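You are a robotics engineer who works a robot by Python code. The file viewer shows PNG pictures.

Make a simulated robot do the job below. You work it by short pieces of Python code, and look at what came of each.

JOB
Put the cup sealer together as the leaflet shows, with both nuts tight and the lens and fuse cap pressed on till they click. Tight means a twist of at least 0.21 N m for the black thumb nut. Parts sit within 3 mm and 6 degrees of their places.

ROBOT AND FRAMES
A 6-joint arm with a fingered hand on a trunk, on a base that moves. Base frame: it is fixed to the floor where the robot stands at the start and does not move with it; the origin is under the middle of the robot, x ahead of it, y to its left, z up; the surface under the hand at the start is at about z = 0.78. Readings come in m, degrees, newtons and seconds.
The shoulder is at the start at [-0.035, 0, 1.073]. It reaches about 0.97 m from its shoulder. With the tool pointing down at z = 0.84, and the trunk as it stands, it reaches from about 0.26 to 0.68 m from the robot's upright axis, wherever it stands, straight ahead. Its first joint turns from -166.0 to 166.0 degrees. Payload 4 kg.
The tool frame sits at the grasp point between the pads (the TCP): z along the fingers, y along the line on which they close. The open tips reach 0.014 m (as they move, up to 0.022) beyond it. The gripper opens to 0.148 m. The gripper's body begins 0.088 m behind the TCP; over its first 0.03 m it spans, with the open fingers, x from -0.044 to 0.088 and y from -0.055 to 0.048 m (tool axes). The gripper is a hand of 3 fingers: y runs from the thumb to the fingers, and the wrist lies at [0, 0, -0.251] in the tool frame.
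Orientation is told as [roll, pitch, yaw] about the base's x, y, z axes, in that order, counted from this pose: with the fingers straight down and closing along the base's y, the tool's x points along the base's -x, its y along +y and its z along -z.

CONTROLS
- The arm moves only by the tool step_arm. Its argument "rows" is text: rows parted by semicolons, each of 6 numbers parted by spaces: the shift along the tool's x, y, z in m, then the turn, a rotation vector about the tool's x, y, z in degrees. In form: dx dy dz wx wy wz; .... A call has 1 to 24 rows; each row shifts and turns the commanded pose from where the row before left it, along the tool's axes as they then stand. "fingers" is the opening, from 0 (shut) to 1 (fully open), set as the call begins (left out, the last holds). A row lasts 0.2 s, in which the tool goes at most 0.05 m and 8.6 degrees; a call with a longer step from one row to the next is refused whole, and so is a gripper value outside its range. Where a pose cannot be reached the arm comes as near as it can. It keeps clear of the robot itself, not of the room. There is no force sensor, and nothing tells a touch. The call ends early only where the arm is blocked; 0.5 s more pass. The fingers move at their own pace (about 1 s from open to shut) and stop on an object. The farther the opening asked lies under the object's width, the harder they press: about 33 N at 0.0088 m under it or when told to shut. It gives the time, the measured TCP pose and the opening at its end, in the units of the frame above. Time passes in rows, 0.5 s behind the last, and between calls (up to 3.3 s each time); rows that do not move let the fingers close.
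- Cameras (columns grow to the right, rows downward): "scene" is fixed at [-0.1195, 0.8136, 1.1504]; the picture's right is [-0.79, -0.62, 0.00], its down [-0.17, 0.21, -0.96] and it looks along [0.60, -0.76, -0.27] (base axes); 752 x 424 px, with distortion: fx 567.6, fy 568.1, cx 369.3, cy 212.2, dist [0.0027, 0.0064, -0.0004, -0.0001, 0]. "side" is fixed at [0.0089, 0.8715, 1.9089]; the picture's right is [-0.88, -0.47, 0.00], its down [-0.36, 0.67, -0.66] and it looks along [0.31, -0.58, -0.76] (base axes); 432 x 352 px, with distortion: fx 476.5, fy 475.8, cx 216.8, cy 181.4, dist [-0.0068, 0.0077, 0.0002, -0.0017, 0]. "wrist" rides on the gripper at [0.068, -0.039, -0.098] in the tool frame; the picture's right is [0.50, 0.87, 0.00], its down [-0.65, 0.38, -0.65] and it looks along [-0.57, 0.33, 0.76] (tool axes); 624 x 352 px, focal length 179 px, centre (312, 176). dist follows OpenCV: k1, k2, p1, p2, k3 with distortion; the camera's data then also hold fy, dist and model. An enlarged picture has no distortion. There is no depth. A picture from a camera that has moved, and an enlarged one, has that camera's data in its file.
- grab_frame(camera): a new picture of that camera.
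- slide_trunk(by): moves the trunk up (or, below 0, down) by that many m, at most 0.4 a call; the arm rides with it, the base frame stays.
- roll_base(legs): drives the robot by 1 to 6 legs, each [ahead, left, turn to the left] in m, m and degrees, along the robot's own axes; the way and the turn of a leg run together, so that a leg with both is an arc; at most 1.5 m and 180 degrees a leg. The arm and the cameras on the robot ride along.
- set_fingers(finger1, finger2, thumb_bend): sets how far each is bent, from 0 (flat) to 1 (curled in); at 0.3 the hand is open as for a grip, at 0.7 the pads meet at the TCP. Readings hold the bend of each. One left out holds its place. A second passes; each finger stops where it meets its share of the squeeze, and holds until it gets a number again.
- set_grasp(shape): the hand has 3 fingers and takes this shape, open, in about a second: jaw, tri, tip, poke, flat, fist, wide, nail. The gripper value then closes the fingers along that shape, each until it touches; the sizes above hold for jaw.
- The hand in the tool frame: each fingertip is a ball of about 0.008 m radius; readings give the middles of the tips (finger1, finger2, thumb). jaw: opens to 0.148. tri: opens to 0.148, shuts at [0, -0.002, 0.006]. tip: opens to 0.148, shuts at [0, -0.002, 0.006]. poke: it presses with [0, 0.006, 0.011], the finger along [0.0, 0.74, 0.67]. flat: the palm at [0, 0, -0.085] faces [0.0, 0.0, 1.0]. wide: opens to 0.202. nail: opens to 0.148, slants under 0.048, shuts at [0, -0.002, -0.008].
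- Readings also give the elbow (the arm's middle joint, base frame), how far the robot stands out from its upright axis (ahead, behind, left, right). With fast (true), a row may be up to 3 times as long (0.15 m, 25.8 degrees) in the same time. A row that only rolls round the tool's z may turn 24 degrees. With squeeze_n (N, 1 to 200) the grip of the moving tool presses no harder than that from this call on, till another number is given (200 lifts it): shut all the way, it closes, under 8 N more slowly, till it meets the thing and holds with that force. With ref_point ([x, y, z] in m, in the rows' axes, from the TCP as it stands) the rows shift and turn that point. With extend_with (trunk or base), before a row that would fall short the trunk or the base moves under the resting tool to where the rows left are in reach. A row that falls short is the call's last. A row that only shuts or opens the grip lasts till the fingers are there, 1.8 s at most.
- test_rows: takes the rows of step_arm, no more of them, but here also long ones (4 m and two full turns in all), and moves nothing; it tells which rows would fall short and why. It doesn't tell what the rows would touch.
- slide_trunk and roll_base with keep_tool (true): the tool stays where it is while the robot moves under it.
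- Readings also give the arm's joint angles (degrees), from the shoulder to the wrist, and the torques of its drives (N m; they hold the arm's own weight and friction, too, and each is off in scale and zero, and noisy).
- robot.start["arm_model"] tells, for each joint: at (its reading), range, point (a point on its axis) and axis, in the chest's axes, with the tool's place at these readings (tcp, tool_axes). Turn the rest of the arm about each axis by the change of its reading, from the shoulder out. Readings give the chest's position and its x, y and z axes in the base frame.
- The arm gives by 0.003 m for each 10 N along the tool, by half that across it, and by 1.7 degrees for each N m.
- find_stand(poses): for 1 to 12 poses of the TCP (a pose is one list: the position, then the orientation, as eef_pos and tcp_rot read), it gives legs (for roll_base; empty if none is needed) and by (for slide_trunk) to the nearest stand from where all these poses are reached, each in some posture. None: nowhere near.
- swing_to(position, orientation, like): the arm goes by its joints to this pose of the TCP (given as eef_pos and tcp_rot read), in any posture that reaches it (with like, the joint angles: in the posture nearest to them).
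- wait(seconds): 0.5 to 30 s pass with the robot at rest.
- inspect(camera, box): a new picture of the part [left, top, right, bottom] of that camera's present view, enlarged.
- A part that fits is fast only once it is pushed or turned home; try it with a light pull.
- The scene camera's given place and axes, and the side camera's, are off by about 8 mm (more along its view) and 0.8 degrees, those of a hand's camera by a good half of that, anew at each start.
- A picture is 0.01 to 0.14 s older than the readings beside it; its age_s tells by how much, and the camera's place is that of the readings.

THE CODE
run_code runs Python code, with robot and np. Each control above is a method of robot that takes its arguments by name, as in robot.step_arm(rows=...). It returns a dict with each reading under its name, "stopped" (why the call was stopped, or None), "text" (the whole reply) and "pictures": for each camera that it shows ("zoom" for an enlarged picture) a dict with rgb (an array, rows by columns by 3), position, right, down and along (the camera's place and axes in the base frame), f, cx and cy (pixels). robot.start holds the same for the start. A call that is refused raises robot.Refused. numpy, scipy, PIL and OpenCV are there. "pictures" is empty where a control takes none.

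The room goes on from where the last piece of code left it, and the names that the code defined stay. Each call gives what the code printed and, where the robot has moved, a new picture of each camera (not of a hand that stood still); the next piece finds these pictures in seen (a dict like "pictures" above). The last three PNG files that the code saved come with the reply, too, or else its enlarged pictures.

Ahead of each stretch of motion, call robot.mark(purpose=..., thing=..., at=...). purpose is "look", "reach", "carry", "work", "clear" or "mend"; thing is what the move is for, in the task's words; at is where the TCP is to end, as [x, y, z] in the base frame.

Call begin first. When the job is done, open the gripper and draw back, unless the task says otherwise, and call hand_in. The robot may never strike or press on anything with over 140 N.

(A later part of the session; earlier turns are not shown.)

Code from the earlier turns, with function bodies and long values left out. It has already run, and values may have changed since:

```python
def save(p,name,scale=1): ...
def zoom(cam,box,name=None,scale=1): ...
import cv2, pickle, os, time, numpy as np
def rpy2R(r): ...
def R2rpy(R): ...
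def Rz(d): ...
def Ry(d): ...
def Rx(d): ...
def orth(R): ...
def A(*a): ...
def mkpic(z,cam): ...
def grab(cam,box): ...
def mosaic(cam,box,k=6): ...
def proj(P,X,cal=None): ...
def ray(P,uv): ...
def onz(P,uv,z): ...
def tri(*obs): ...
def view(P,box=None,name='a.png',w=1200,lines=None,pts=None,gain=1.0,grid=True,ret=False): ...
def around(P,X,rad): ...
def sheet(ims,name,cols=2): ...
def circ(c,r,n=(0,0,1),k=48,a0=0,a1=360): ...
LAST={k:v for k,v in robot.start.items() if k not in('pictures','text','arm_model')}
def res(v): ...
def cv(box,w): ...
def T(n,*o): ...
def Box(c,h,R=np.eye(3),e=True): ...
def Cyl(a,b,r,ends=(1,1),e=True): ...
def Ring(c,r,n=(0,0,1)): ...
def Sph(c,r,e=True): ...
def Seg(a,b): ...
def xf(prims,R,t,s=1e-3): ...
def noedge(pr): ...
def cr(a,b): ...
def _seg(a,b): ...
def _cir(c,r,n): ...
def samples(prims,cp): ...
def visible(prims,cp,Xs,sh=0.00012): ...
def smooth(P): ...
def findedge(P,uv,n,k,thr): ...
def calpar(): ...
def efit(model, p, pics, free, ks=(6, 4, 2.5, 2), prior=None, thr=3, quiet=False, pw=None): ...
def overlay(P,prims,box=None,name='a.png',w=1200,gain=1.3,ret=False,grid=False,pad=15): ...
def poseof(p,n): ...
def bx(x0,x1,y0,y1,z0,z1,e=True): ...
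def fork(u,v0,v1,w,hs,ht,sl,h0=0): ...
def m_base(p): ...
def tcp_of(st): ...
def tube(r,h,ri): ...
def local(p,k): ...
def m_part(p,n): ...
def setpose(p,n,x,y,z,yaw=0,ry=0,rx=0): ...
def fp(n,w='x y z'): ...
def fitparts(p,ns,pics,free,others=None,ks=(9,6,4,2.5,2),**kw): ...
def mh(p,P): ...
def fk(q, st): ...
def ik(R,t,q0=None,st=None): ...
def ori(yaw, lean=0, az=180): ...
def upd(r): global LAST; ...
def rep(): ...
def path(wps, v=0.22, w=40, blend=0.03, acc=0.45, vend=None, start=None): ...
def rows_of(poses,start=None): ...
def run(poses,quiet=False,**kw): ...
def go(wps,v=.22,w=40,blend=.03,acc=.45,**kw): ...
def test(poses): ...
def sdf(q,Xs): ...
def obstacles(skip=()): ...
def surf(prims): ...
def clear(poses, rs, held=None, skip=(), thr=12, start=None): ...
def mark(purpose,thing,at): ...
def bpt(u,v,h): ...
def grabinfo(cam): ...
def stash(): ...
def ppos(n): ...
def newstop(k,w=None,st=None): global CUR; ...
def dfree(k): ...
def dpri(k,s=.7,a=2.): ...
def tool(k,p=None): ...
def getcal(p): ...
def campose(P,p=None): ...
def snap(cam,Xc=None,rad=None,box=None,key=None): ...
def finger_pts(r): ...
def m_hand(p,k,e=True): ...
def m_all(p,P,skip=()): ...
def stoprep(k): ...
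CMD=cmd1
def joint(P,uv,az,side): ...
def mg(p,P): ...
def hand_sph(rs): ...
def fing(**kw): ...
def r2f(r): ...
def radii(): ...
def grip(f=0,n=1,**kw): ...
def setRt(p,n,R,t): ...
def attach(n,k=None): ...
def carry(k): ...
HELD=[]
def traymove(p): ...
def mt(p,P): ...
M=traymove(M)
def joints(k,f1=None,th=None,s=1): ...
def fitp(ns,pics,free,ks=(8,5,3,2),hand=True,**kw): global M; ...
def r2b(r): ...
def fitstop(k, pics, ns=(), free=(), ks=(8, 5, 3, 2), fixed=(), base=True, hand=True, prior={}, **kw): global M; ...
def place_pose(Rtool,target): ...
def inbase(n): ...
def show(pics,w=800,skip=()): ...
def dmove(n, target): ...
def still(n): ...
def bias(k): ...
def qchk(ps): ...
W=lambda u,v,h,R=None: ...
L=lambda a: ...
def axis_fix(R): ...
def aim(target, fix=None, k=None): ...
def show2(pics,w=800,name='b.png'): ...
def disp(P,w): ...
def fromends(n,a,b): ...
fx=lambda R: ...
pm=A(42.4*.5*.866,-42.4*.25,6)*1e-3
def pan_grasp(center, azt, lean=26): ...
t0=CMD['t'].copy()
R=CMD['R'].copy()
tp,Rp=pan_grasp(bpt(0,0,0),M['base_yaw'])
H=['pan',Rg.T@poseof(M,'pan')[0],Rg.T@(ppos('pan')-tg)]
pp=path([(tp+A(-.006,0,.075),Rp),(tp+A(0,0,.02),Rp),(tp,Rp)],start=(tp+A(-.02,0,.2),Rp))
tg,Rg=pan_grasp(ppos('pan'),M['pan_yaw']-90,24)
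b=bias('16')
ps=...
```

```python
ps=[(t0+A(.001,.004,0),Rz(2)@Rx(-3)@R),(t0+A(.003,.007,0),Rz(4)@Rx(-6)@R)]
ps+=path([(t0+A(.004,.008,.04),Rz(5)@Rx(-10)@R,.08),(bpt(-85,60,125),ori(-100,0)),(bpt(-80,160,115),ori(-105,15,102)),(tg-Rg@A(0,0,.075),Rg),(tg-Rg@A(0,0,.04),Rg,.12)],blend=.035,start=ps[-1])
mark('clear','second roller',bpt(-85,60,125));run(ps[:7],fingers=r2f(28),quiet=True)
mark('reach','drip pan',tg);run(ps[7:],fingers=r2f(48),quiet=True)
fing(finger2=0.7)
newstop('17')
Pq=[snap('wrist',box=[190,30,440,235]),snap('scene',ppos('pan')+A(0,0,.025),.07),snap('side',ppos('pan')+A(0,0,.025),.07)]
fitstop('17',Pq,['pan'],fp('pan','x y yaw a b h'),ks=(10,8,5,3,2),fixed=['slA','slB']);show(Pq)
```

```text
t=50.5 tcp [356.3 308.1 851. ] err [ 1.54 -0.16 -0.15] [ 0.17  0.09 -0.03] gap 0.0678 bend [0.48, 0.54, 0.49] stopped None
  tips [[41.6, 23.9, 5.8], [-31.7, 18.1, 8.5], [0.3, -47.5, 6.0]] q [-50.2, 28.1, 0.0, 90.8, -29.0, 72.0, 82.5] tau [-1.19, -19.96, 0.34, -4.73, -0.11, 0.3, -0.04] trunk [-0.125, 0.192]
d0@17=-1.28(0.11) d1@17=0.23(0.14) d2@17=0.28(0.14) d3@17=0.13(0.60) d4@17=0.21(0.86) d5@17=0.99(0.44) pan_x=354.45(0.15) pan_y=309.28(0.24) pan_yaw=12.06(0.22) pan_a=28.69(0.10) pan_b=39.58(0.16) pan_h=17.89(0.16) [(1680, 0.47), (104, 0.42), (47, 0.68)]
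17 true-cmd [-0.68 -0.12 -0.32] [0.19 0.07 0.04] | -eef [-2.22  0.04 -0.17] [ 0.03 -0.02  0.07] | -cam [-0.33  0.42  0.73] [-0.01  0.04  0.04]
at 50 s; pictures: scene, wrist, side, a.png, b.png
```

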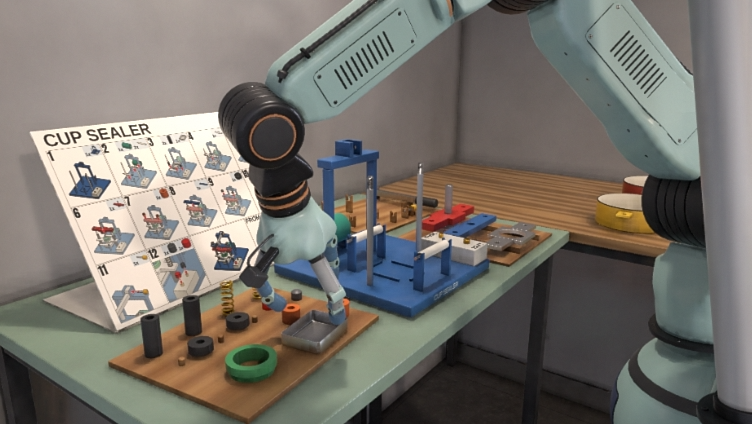

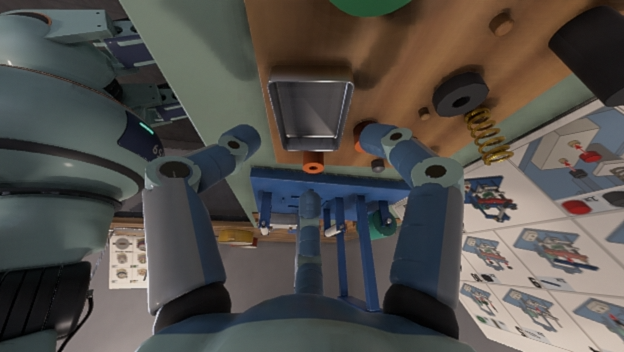

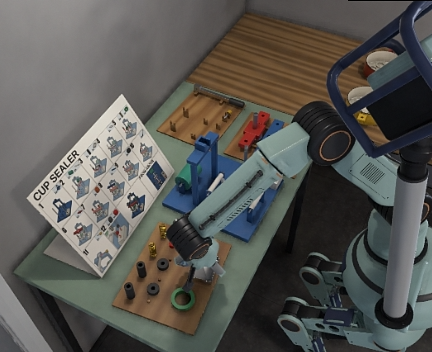

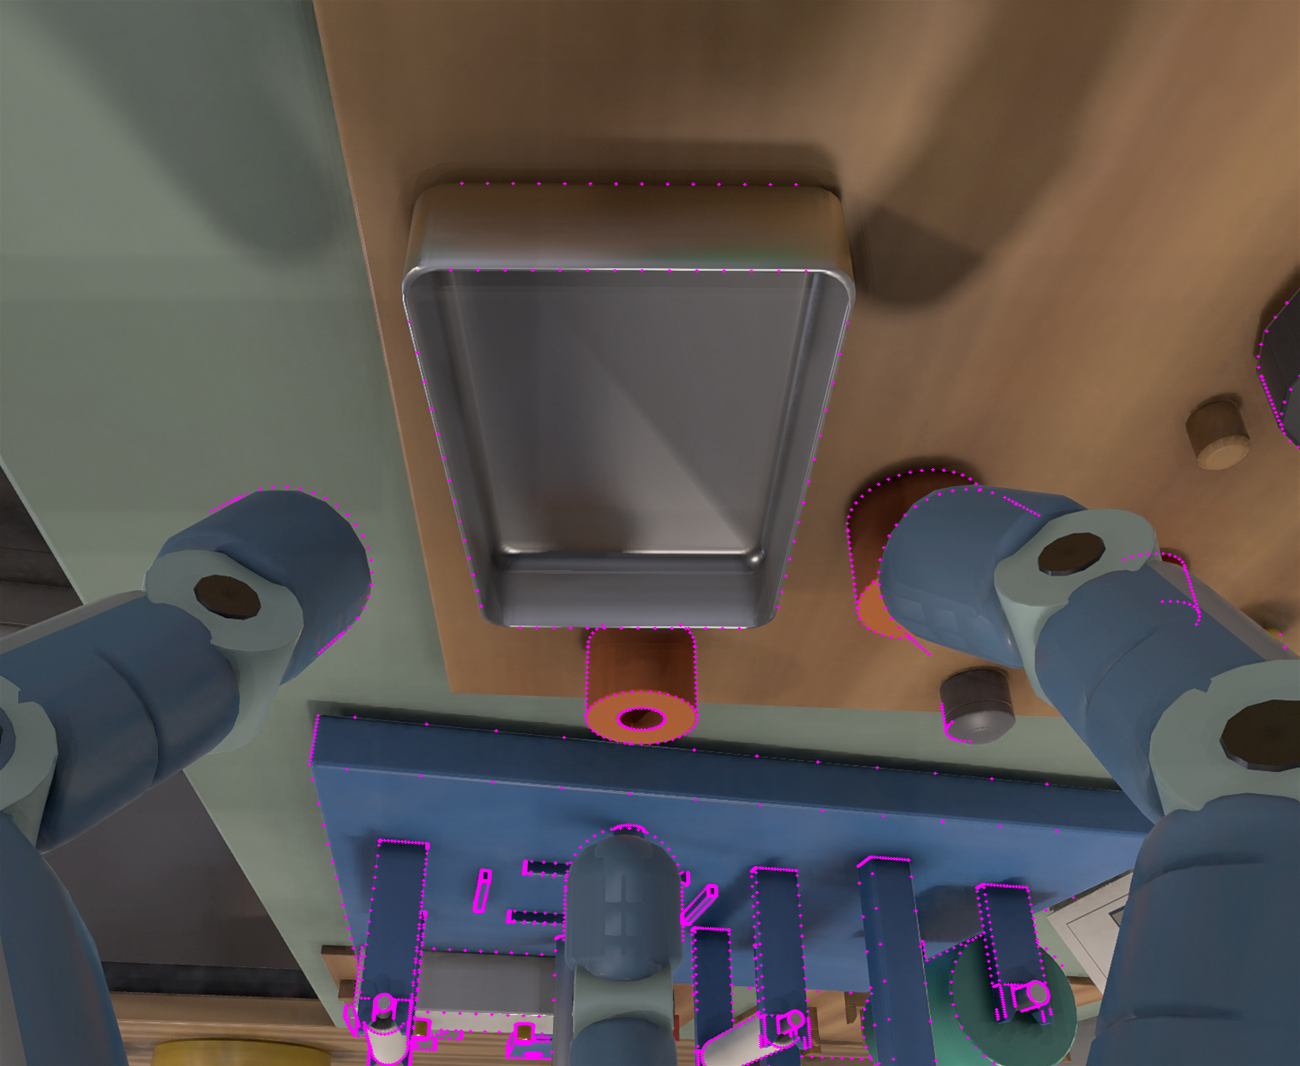

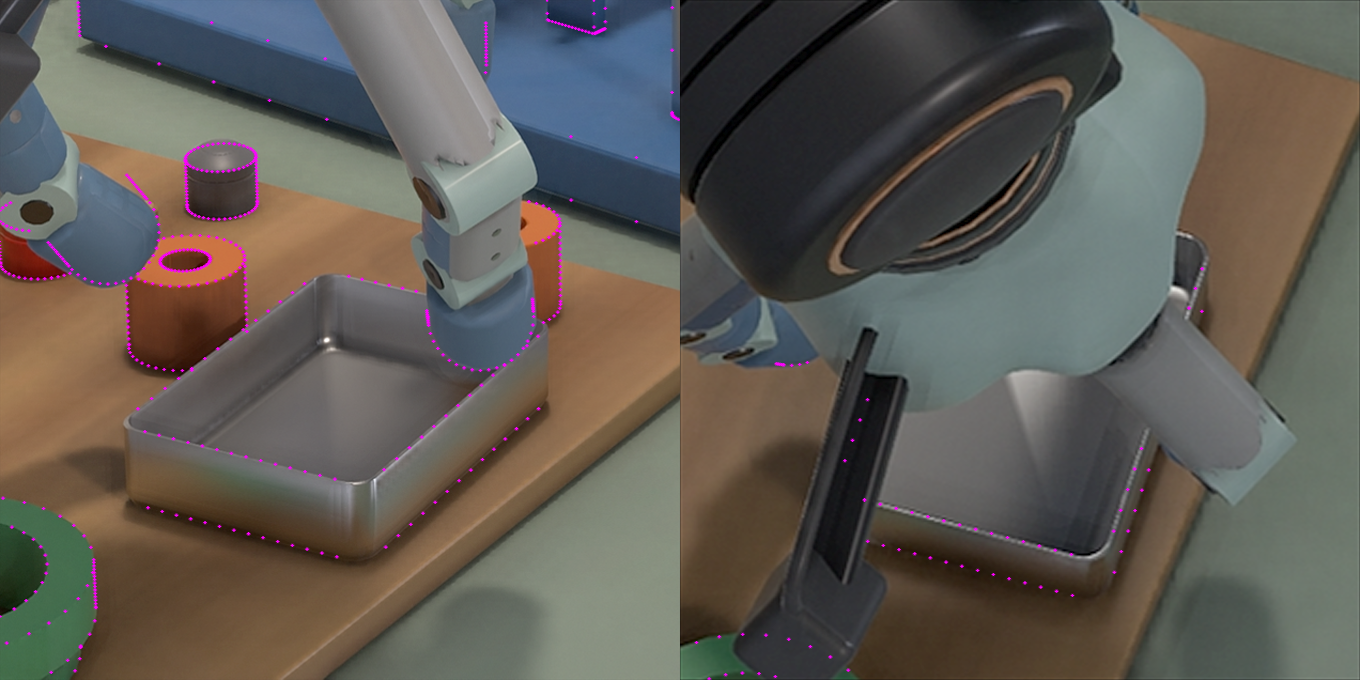

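```python
tg,Rg=pan_grasp(ppos('pan'),M['pan_yaw']-90,24);tg=tg-bias('17')
run(path([(tg,Rg,.06)]));print(radii())
```

```text
t=51.8 tcp [358.7 294.3 816.1] err [0.02 1.45 1.18] [ 0.17  0.09 -0.12] gap 0.0678 bend [0.48, 0.63, 0.49] stopped None
  tips [[41.6, 23.9, 5.8], [-15.4, 9.4, 9.6], [0.3, -47.5, 6.0]] q [-48.2, 29.8, 0.0, 94.1, -30.4, 66.8, 83.6] tau [-1.42, -20.81, 0.25, -4.06, -0.06, 0.23, -0.03] trunk [-0.125, 0.192]
[48.0, 18.0, 47.5]
at 52 s; pictures: scene, wrist, side
```

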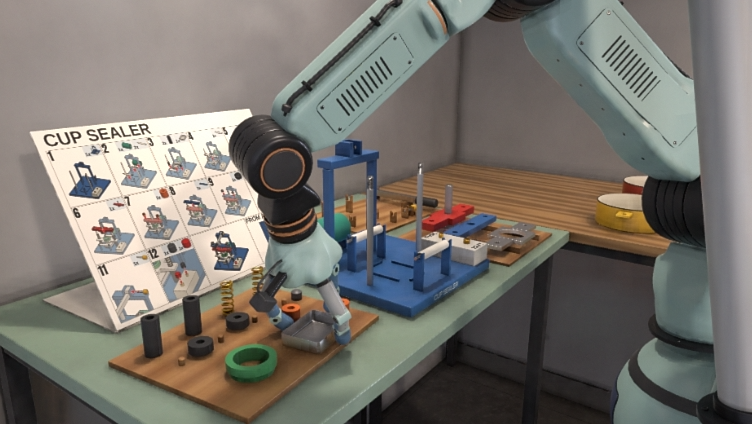

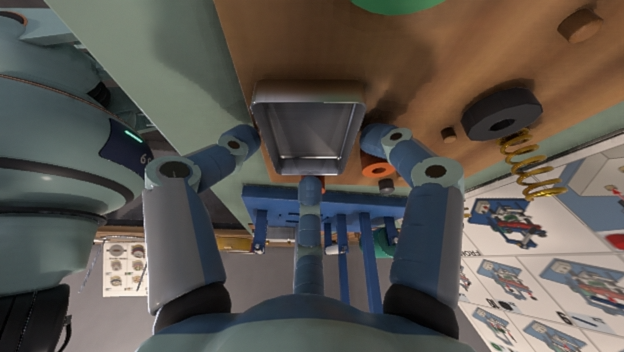

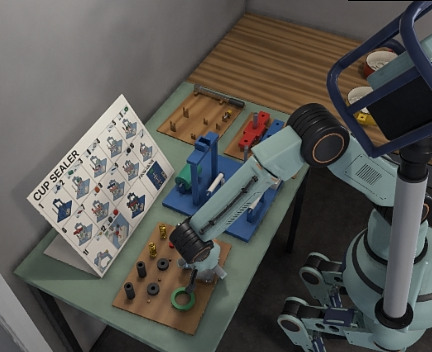

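```python
fing(finger1=r2b(36.5),thumb_bend=r2b(37));print(radii())
newstop('18')
Pq=[snap('wrist',box=[200,60,430,225]),snap('scene',ppos('pan')+A(0,0,.015),.06)]
fitstop('18',Pq,['pan'],fp('pan','x y z yaw'),ks=(10,8,5,3,2),fixed=['slA','slB']);show(Pq);attach('pan','18');print(HELD)
R,t=tool('18');Rq,tq=poseof(M,'pan');print((t+np.array(LAST['fingertips'])@R.T-tq)@Rq*1e3)
```

```text
t=52.9 tcp [358.6 294.4 816.1] err [-0.08  1.55  1.18] [ 0.17  0.09 -0.12] gap 0.0543 bend [0.51, 0.7, 0.55] stopped None
  tips [[35.2, 22.7, 6.7], [-6.4, 4.1, 6.0], [-0.2, -36.8, 7.3]] q [-48.2, 29.8, 0.0, 94.1, -30.4, 66.9, 83.6] tau [-1.06, -20.96, 0.22, -4.41, -0.13, 0.23, -0.04] trunk [-0.125, 0.192]
[41.9, 7.6, 36.8]
d0@18=-0.31(0.16) d1@18=-0.28(0.23) d2@18=-0.78(0.18) d3@18=0.53(0.85) d4@18=0.02(1.00) d5@18=0.60(0.77) pan_x=356.01(0.55) pan_y=308.18(0.46) pan_z=787.39(0.40) pan_yaw=10.79(0.56) [(750, 0.54), (77, 0.61)]
18 true-cmd [-0.83  0.68  0.59] [ 0.2   0.07 -0.04] | -eef [-0.75 -0.88 -0.6 ] [ 0.03 -0.02  0.08] | -cam [ 0.13  0.31 -0.96] [ 0.03  0.02 -0.02]
['pan', array([[ 0.4827,  0.803 , -0.3497],
       [ 0.8757, -0.4388,  0.2013],
       [ 0.0082, -0.4034, -0.915 ]]), array([ 0.0221, -0.0113,  0.0198])]
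[[ 35.9916   0.8611  14.2508]
 [ -0.3836 -24.0975  25.6929]
 [-33.198   -1.696   14.1029]]
at 53 s; pictures: scene, wrist, side, a.png, b.png
```

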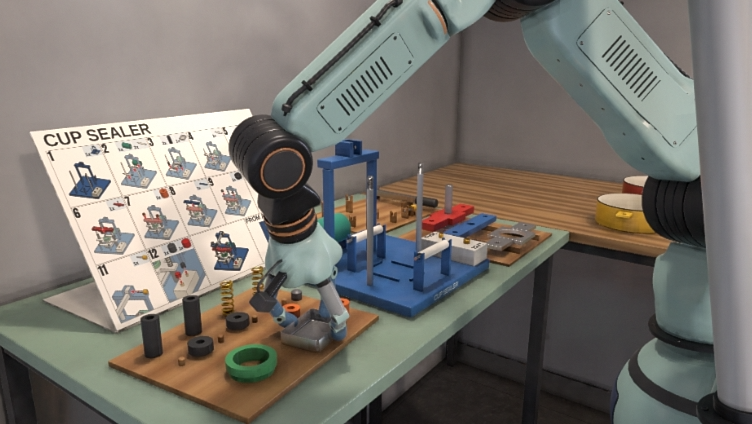

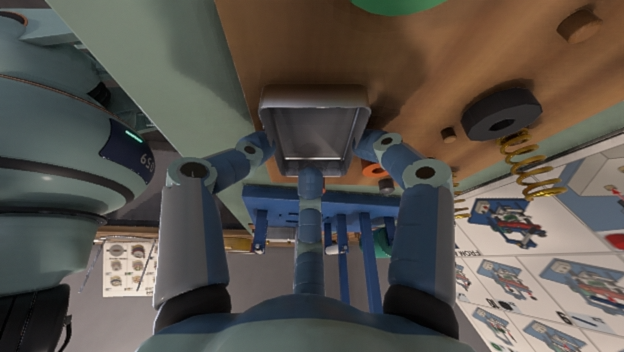

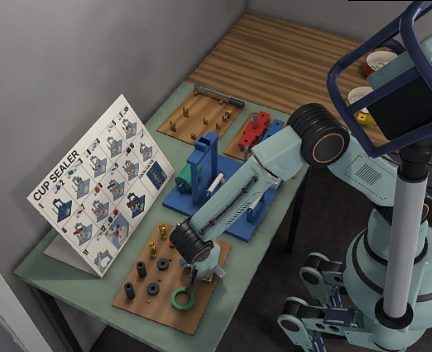

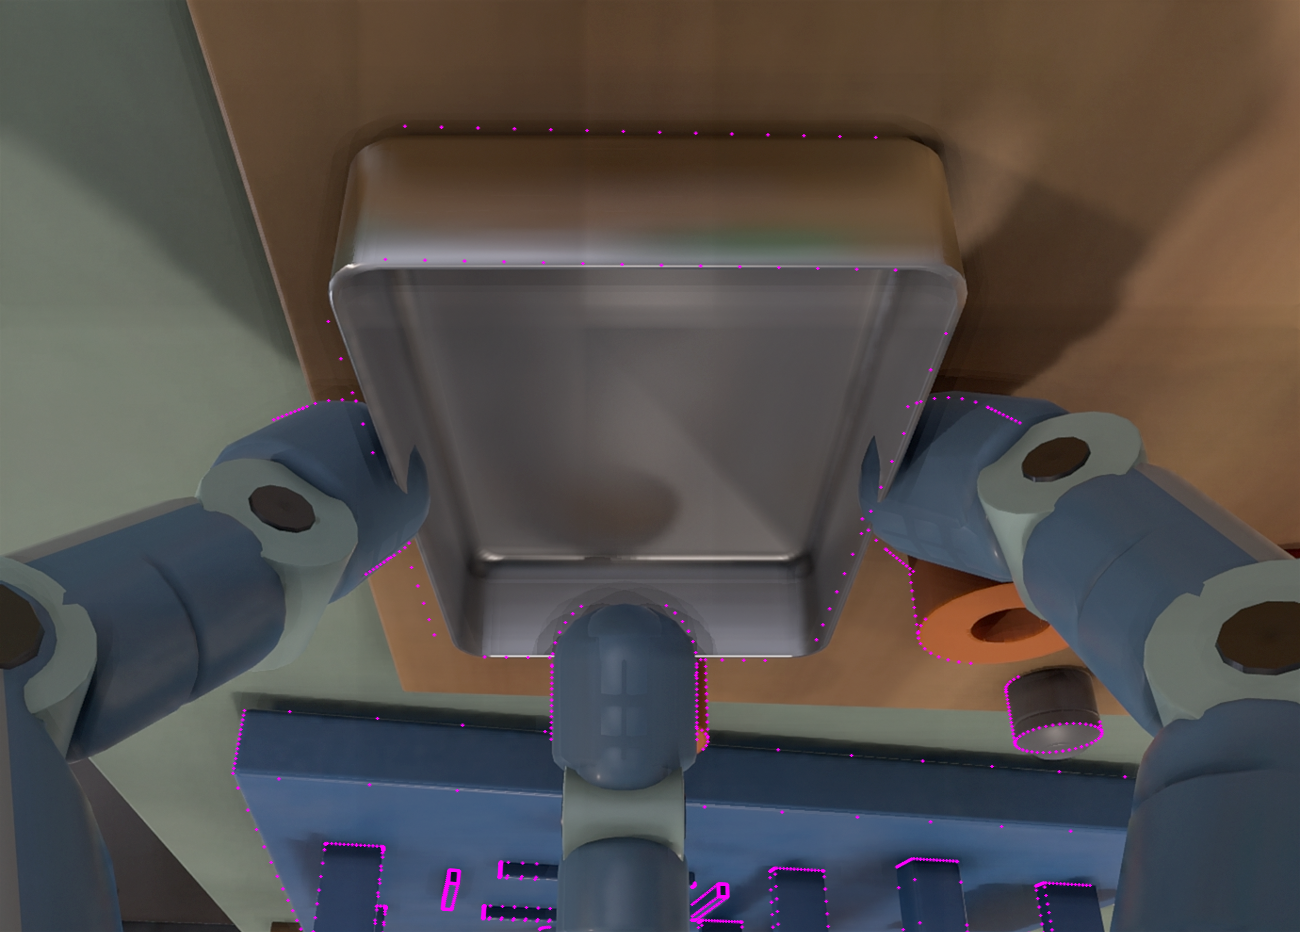

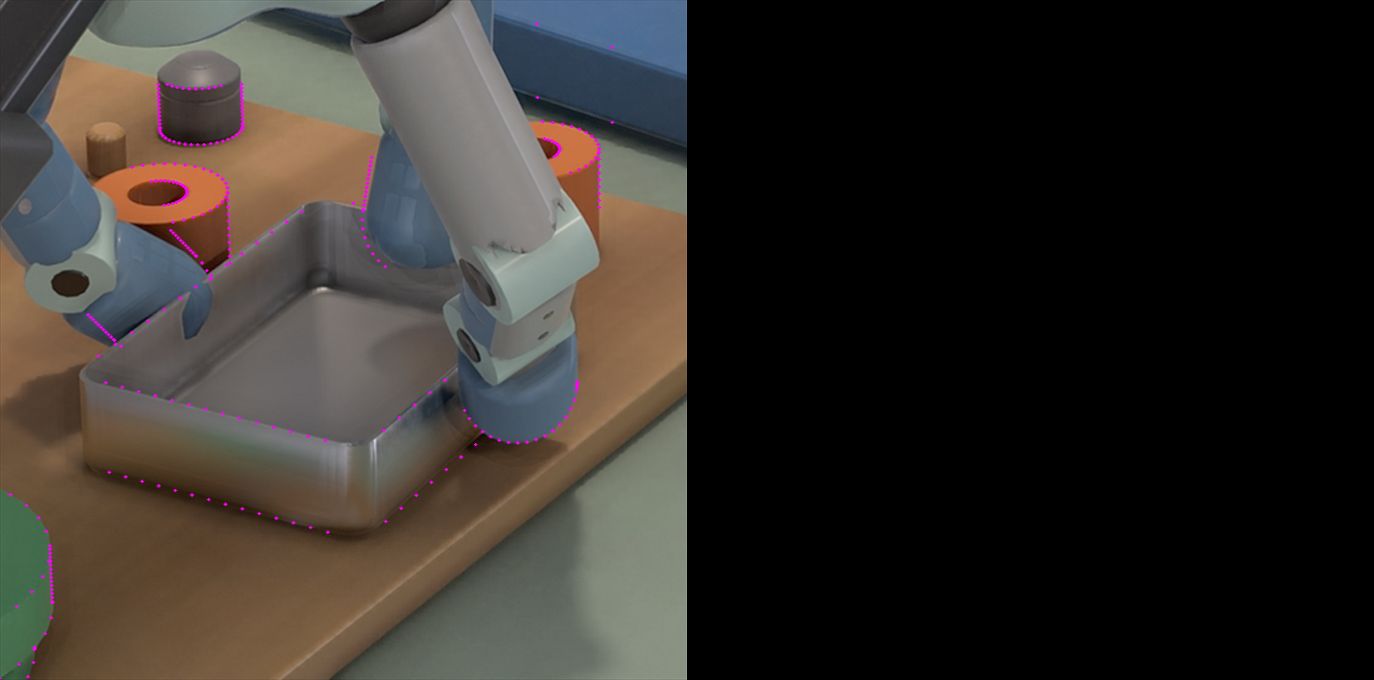

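```python
M.update(pan_x=357.3,pan_y=307.6,pan_yaw=12,pan_z=786.6)
fitstop('18',Pq,['pan'],fp('pan','x y z yaw rx ry'),ks=(14,8,5,3,2),fixed=['slA','slB'],prior=dict(pan_rx=(0,1),pan_ry=(0,1)));attach('pan','18');print(HELD)
show(Pq[:1])
def Rfor(yaw,ry=0,rx=0): # tool orientation that gives the held part this orientation in the base
    return poseof(M,'base')[0]@Rz(yaw)@Ry(ry)@Rx(rx)@HELD[1].T
Rp=Rfor(90);print(R2rpy(Rp),Rp[:,2])
t0=CMD['t'].copy();BIAS=A(-.001,0,0)
ps=path([(t0+A(0,0,.05),None,.12),(W(-30,170,190,Rfor(45)),Rfor(45)),(W(-15,70,205,Rfor(82)),Rfor(82)),(W(-12,0,195),Rp),(W(-8,0,75),Rp),(W(-3,0,40),Rp,.12),(W(0,0,14),Rp,.08)],blend=.035)
clear(ps,(42,8,37),HELD,thr=16);qchk(ps)
```

```text
d0@18=-0.31(0.16) d1@18=-0.28(0.23) d2@18=-0.80(0.17) d3@18=0.41(0.79) d4@18=-0.01(1.00) d5@18=0.56(0.76) pan_x=357.54(0.22) pan_y=307.71(0.33) pan_z=786.82(0.19) pan_yaw=12.32(0.25) pan_rx=0.05(0.18) pan_ry=-0.06(0.28) [(771, 0.51), (78, 0.29)]
18 true-cmd [-0.83  0.68  0.56] [ 0.19  0.07 -0.04] | -eef [-0.75 -0.87 -0.62] [ 0.02 -0.02  0.08] | -cam [ 0.13  0.31 -0.99] [ 0.02  0.02 -0.02]
['pan', array([[ 0.5035,  0.7895, -0.351 ],
       [ 0.864 , -0.4618,  0.2008],
       [-0.0035, -0.4044, -0.9146]]), array([ 0.0224, -0.0098,  0.0206])]
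[ 12.3842 -20.5478 -32.3241] [ 0.4044 -0.0021 -0.9146]
rows 20 near: ['table/HELD 6.8 @0.5', 'slA/pad30 9.2 @0.5', 'table/pad30 9.8 @0.5', 'base38/HELD 10.6 @20.0', 'base37/HELD 10.8 @20.0', 'base77/HELD 10.8 @20.0', 'base78/HELD 11.2 @20.0', 'r2/pad150 11.4 @20.0', 'slA/HELD 11.9 @1.0', 'base37/pad30 13.4 @20.0', 'base77/pad270 14.5 @20.0', 'base86/HELD 14.5 @20.0']
q min [-49. -16.   0.  93. -35.  14. -36.   0.] max [-13.  29.   0. 133. -14.  74.  83.   0.] max step [ 9.  5.  0.  4.  7.  7. 16.  0.]
at 53 s; pictures: a.png
```

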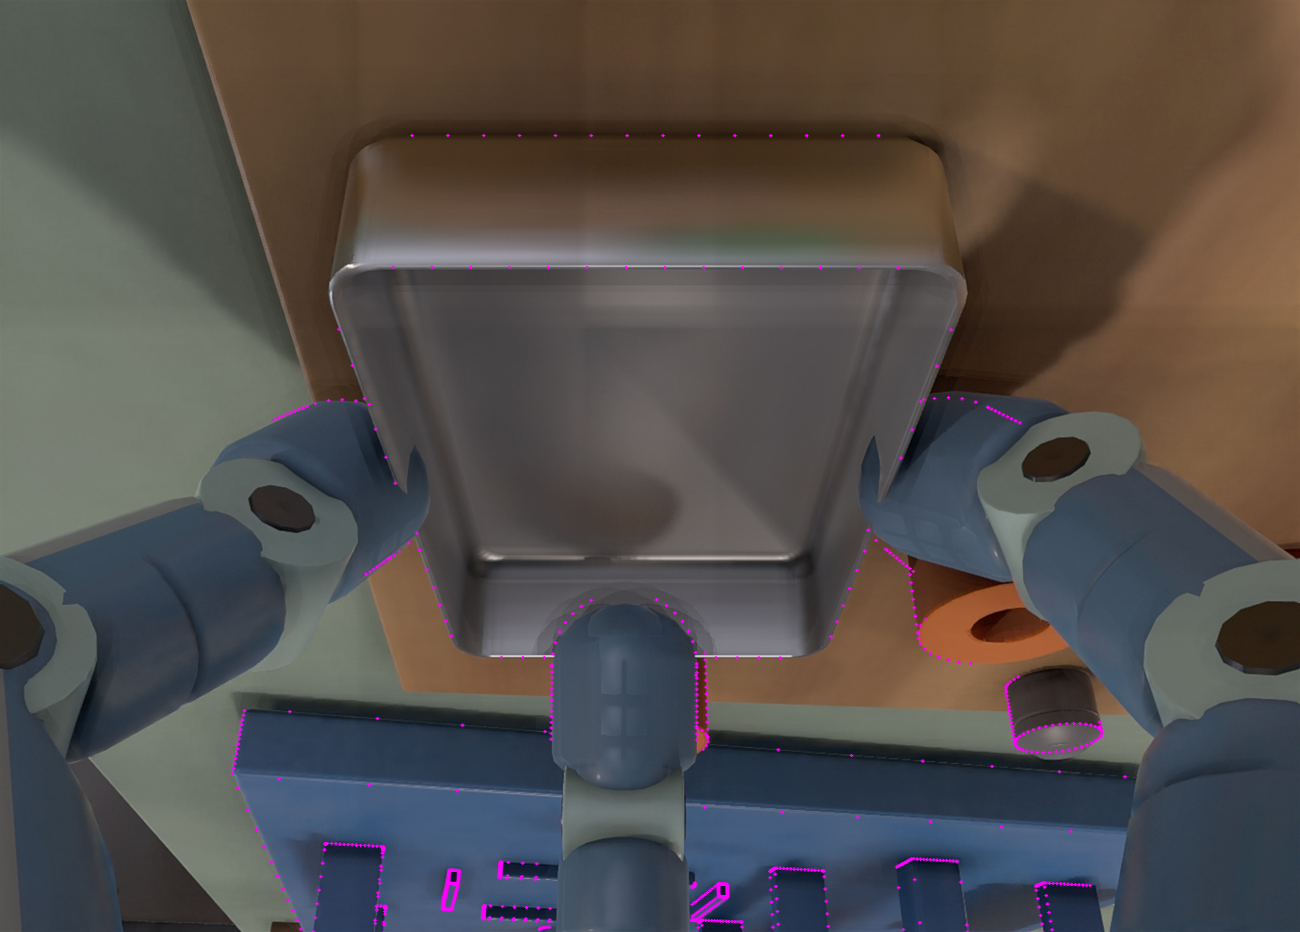

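```python
mark('carry','drip pan',W(0,0,0));run(ps)
newstop('19');carry('19')
Pq=[snap('wrist',box=[200,40,430,225]),snap('scene',bpt(0,0,20),.06),snap('side',bpt(0,0,20),.065)]
fitstop('19',Pq,['pan'],fp('pan','x y z yaw rx ry'),ks=(14,8,5,3,2));attach('pan','19');print(HELD);inbase('pan');show(Pq)
```

```text
t=57.4 tcp [402.7  74.2 841. ] err [-1.1   0.28 -0.41] [0.14 0.2  0.13] gap 0.0543 bend [0.51, 0.7, 0.55] stopped None
  tips [[37.2, 21.9, 7.2], [-6.4, 4.1, 6.0], [-0.1, -37.3, 6.2]] q [-13.5, 0.8, 0.0, 132.9, -34.5, 13.8, -15.2] tau [1.26, -12.49, 0.42, -4.23, 0.08, -0.24, -0.02] trunk [-0.125, 0.192]
d0@19=-0.40(0.11) d1@19=-0.43(0.07) d2@19=-0.00(0.12) d3@19=-0.52(1.13) d4@19=0.42(1.19) d5@19=0.15(0.84) pan_x=387.33(0.25) pan_y=76.24(0.17) pan_z=811.36(0.18) pan_yaw=91.57(0.33) pan_rx=0.45(0.25) pan_ry=1.42(0.44) [(528, 0.79), (93, 0.78), (94, 0.69)]
19 true-cmd [-1.68 -0.22 -0.94] [0.11 0.14 0.15] | -eef [-0.58 -0.5  -0.53] [-0.03 -0.06  0.02] | -cam [-0.22 -0.36  0.52] [-0.03  0.11  0.  ]
['pan', array([[ 0.5293,  0.7768, -0.3412],
       [ 0.8483, -0.4787,  0.2262],
       [ 0.0124, -0.4092, -0.9124]]), array([ 0.0231, -0.0104,  0.0207])]
pan in base [-1.57 -0.32 12.62] yaw,ry,rx [91.36  1.42  0.45]
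at 57 s; pictures: scene, wrist, side, a.png, b.png
```

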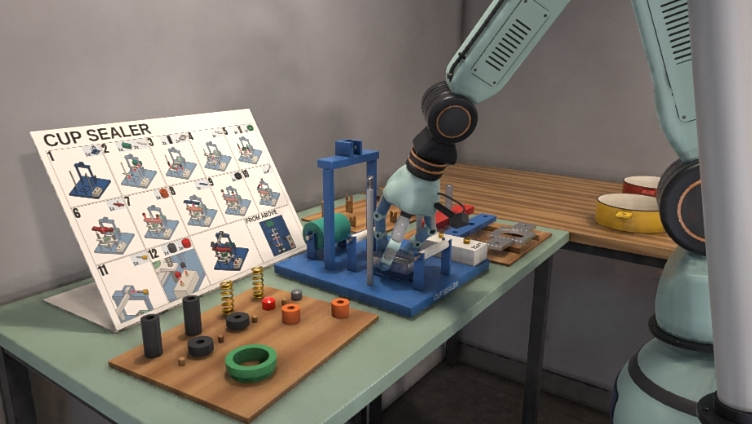

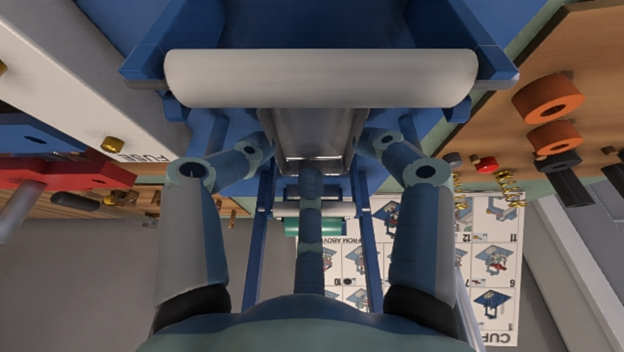

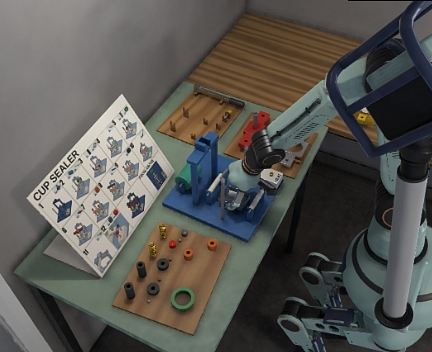

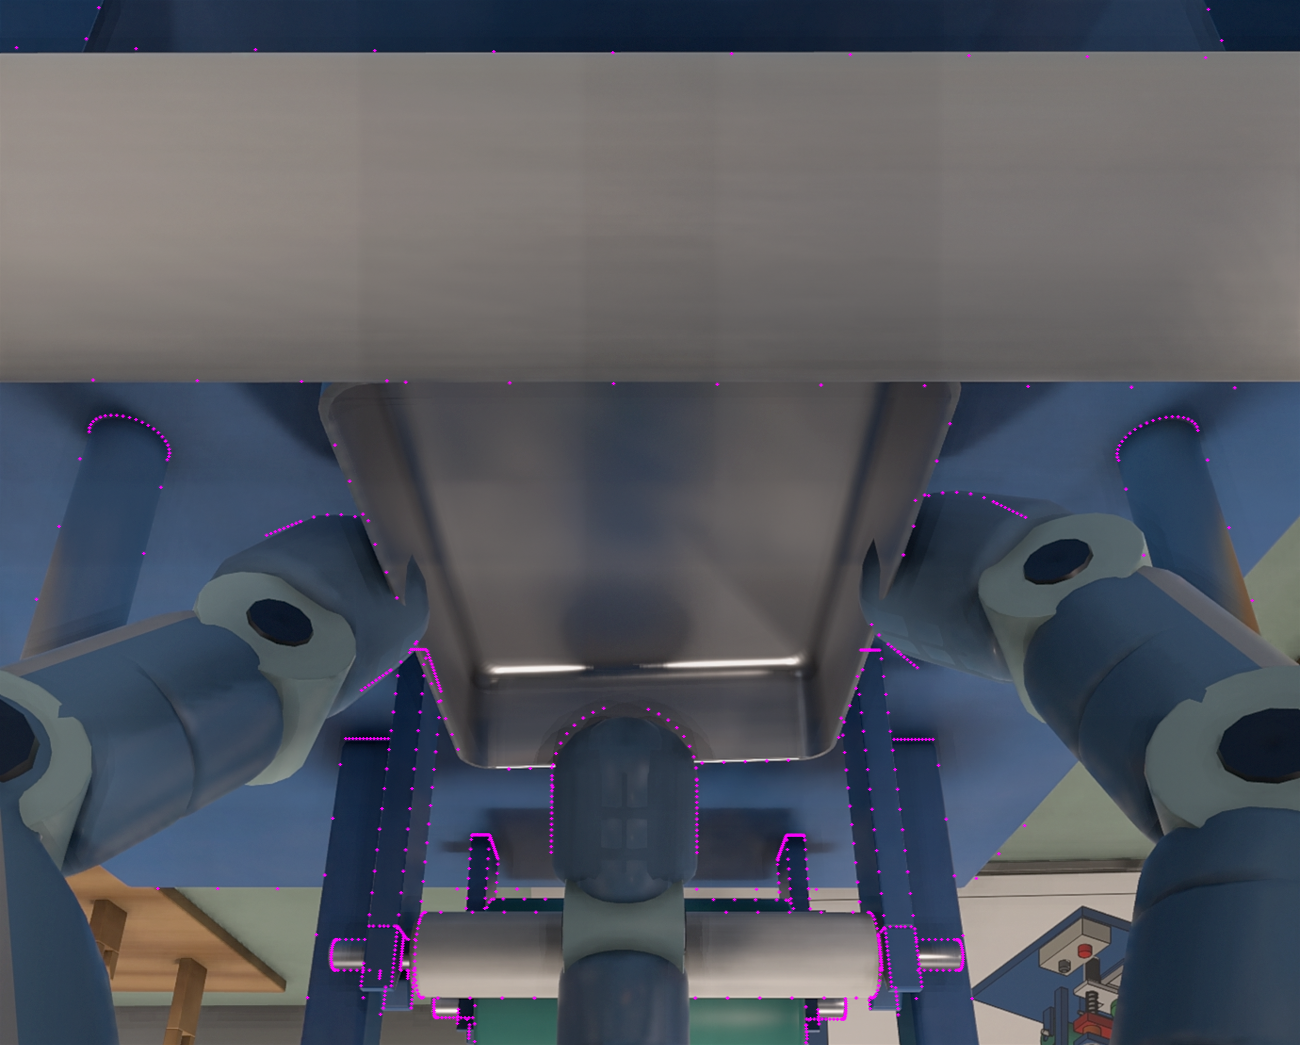

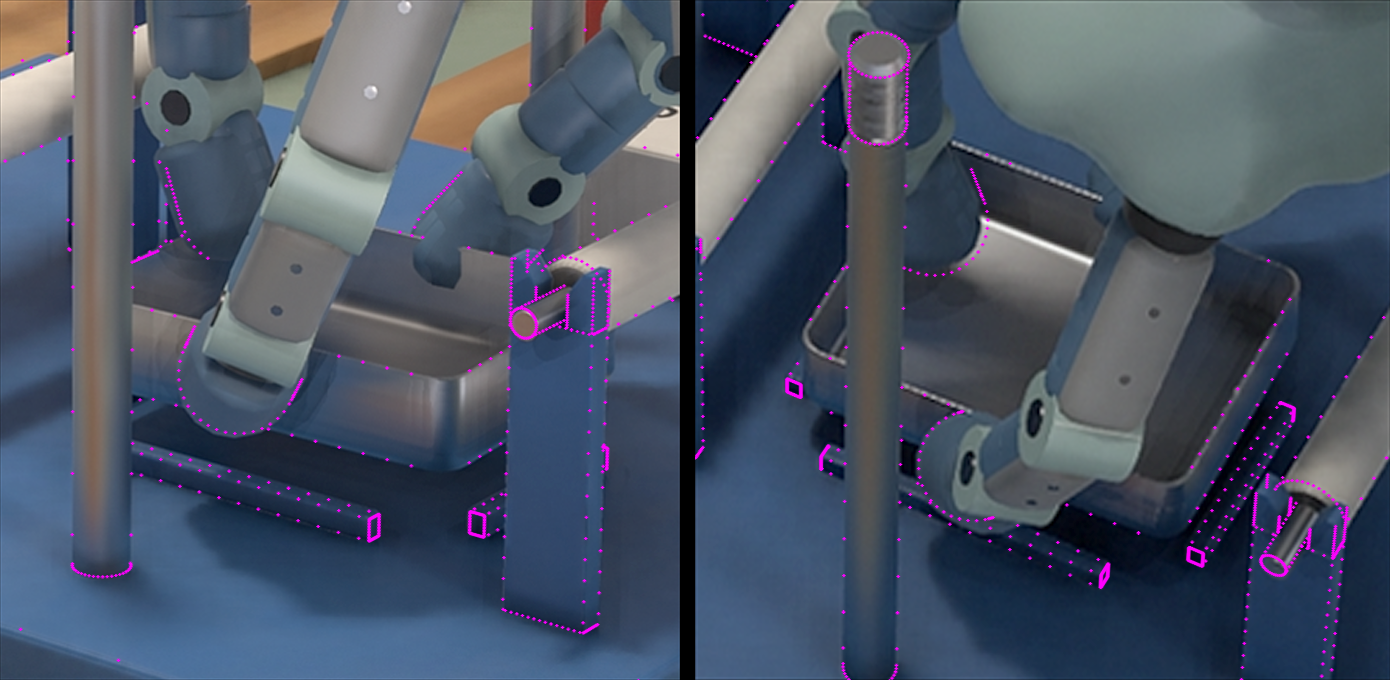

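```python
fx=lambda R:Rfor(90)
go([aim((0,0,8),fx)+(.03,),aim((0,0,0.4),fx)+(.025,)],blend=.002,v=.05,w=15)
newstop('20');carry('20')
Pq=[snap('wrist',box=[200,40,430,225]),snap('scene',bpt(0,0,10),.06),snap('side',bpt(0,0,10),.065)]
fitstop('20',Pq,['pan'],fp('pan','x y z yaw rx ry'),ks=(10,8,5,3,2));attach('pan','20');inbase('pan');show2(Pq[1:])
```

```text
t=58.3 tcp [405.2  74.7 828.5] err [ 0.13  1.52 -0.72] [ 0.24 -0.13  0.01] gap 0.0543 bend [0.51, 0.7, 0.55] stopped None
  tips [[37.2, 21.9, 7.2], [-6.4, 4.1, 6.0], [-0.1, -37.3, 6.2]] q [-12.7, 2.3, 0.0, 133.7, -39.0, 10.4, -9.3] tau [1.08, -13.04, 0.18, -3.18, 0.01, -0.23, -0.02] trunk [-0.125, 0.192]
d0@20=-0.50(0.10) d1@20=-0.99(0.05) d2@20=0.16(0.12) d3@20=0.07(1.24) d4@20=-0.48(1.09) d5@20=0.26(0.67) pan_x=389.47(0.27) pan_y=76.57(0.21) pan_z=799.68(0.20) pan_yaw=90.46(0.49) pan_rx=-0.21(0.26) pan_ry=-0.45(0.42) [(520, 0.61), (89, 0.76), (97, 0.57)]
20 true-cmd [-1.   -0.01 -0.5 ] [ 0.22 -0.12  0.13] | -eef [-1.13 -1.53  0.22] [-0.02  0.02  0.12] | -cam [ 0.14 -0.46  0.1 ] [ 0.03 -0.07 -0.09]
pan in base [0.57 0.   0.94] yaw,ry,rx [90.25 -0.45 -0.21]
at 58 s; pictures: scene, wrist, side, b.png
```

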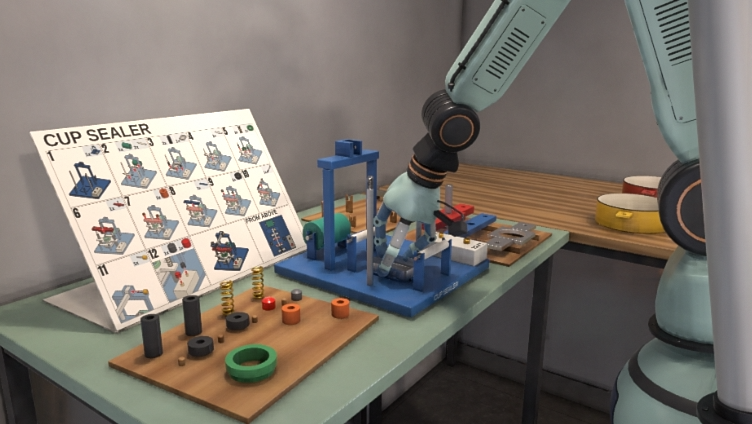

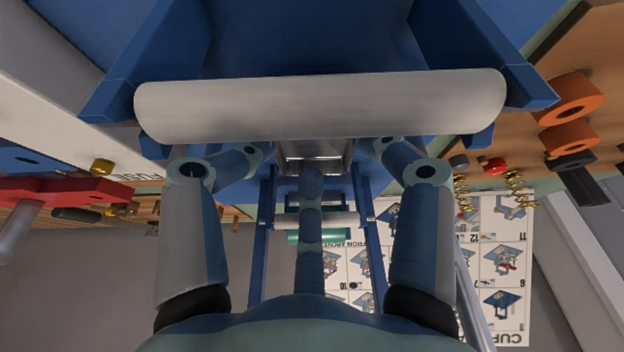

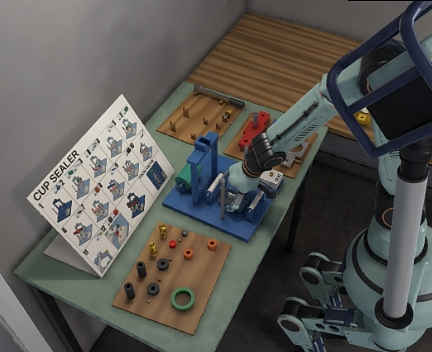

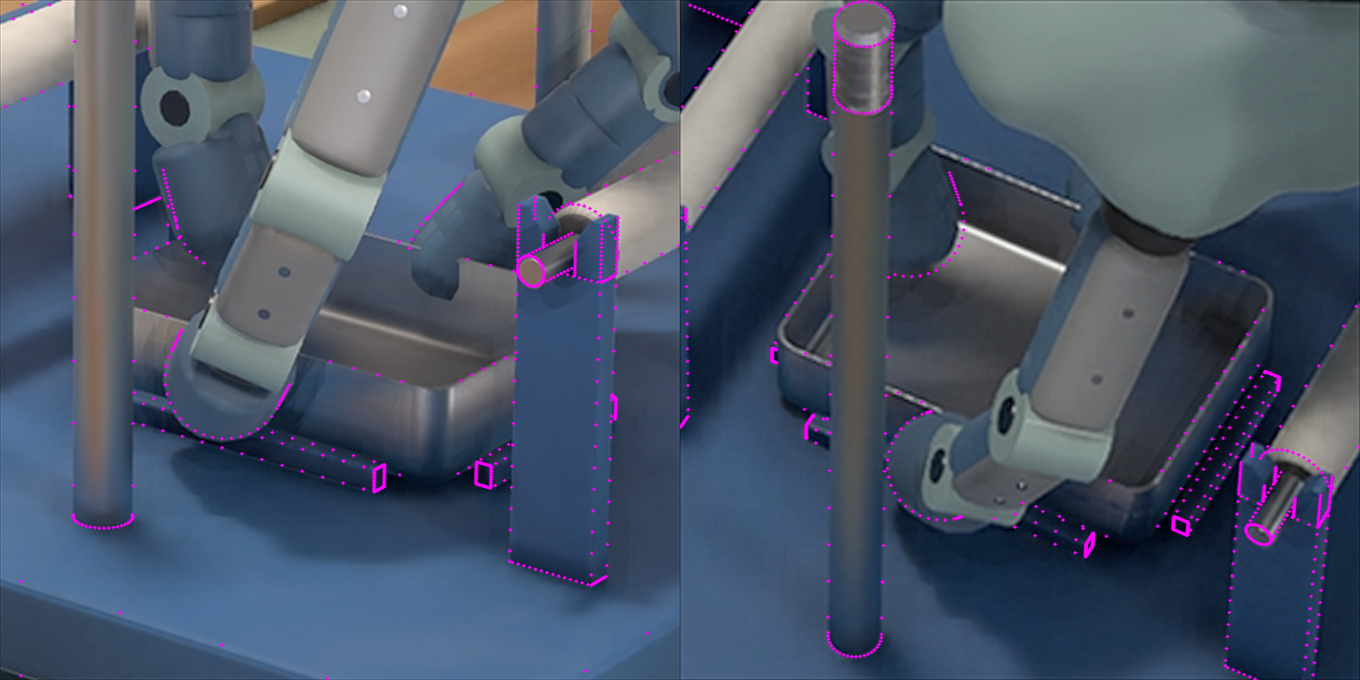

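```python
mark('clear','drip pan',CMD['t']+A(-.02,0,.17))
fing(finger1=r2b(48),thumb_bend=r2b(46))
t0=CMD['t'].copy();R=CMD['R'].copy()
Rg=ori(-30);tg=ppos('spB')+A(0,0,.050-.010+.006)
ps=path([(t0+A(-.004,0,.04),None,.1),(bpt(-5,0,120),ori(-30,18)),(bpt(-8,0,215),ori(-30,8)),(bpt(10,130,215),Rg),(tg+A(-.01,-.02,.08),Rg),(tg+A(0,0,.035),Rg,.12)],blend=.04)
clear(ps[:8],(48,8,46),thr=14);clear(ps[8:],28,thr=16,start=ps[7]);qchk(ps)
print([((p[0]-bpt(0,0,0))*1e3).round(0) for p in ps[5:11]])
```

```text
t=59.4 tcp [405.1  74.7 828.5] err [ 0.03  1.52 -0.72] [ 0.16 -0.08 -0.02] gap 0.0682 bend [0.48, 0.7, 0.49] stopped None
  tips [[42.8, 24.1, 6.7], [-6.4, 4.1, 6.0], [-0.3, -46.1, 4.7]] q [-12.7, 2.4, 0.0, 133.7, -39.1, 10.5, -9.2] tau [1.14, -12.98, 0.24, -3.97, 0.06, -0.21, -0.06] trunk [-0.125, 0.192]
rows 8 near: ['pan/pad30 3.6 @0.5', 'base37/pad30 8.8 @0.5', 'base77/pad270 9.0 @0.5', 'base86/pad270 9.6 @0.5', 'r2/pad150 9.9 @0.5', 'base40/pad270 10.8 @0.5', 'base0/pad30 13.6 @0.5']
rows 9 near: []
q min [-39. -10.   0.  53. -33.  13. -43.   0.] max [-13.  43.   0. 133.  -6.  76. -15.   0.] max step [ 5.  7.  0.  8.  7. 13.  8.  0.]
[array([ -7.,   7., 202.]), array([ -3.,  37., 215.]), array([  3.,  81., 215.]), array([ 10., 122., 212.]), array([ 24., 160., 198.]), array([ 41., 194., 178.])]
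at 59 s; pictures: scene, wrist, side
```

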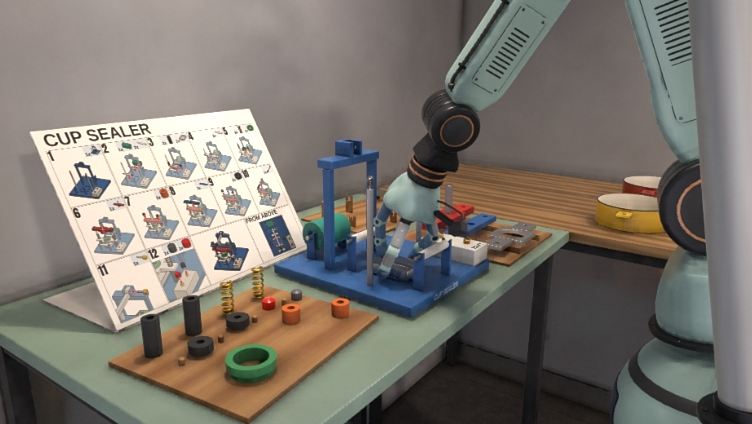

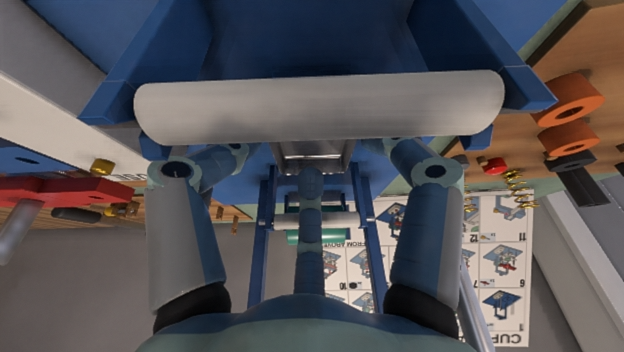

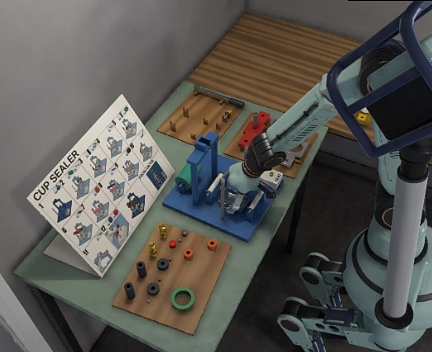

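```python
run(ps[:7],quiet=True)
mark('reach','black spacer',tg);run(ps[7:],fingers=r2f(28))
newstop('21')
Pq=[snap('wrist',box=[190,30,440,235]),snap('scene',ppos('spB')+A(0,0,.055),.06),snap('side',ppos('spB')+A(0,0,.055),.06)]
fitstop('21',Pq,['spB'],fp('spB','x y'),ks=(10,8,5,3,2),fixed=['nutA','nutB','spA','slA']);show(Pq)
Pp=[snap('scene',bpt(0,0,10),.06,key='t1'),snap('side',bpt(0,0,10),.065,key='t2')]
fitp(['pan'],Pp,fp('pan','x y z yaw rx ry'));inbase('pan');show2(Pp,name='c.png')
```

```text
t=63.8 tcp [493.7 400.  867.9] err [ 0.32 -0.96  0.4 ] [-0.16  0.32  0.  ] gap 0.0392 bend [0.59, 0.59, 0.59] stopped None
  tips [[24.1, 13.5, 6.3], [-24.5, 14.0, 6.5], [0.5, -28.1, 6.0]] q [-39.4, 43.6, 0.0, 52.0, -7.7, 75.5, -19.2] tau [-1.32, -25.4, 0.34, -5.73, 0.23, -0.03, -0.08] trunk [-0.125, 0.192]
d0@21=-0.19(0.11) d1@21=0.87(0.09) d2@21=0.07(0.13) d3@21=-0.15(1.30) d4@21=0.89(1.49) d5@21=0.53(0.99) spB_x=493.30(0.09) spB_y=400.94(0.07) [(568, 0.68), (177, 0.48), (139, 0.35)]
21 true-cmd [-0.33 -0.49 -0.35] [-0.15  0.3  -0.  ] | -eef [-0.64  0.47 -0.75] [ 0.01 -0.03 -0.  ] | -cam [0.26 1.26 0.89] [-0.03  0.13  0.06]
pan_x=388.01(0.36) pan_y=75.71(0.41) pan_z=798.66(0.27) pan_yaw=90.32(0.62) pan_rx=-0.39(0.35) pan_ry=-0.14(0.33) [(40, 0.36), (68, 0.59)]
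pan in base [-0.88 -0.86 -0.08] yaw,ry,rx [90.12 -0.14 -0.39]
at 64 s; pictures: scene, wrist, side, a.png, b.png, c.png
```

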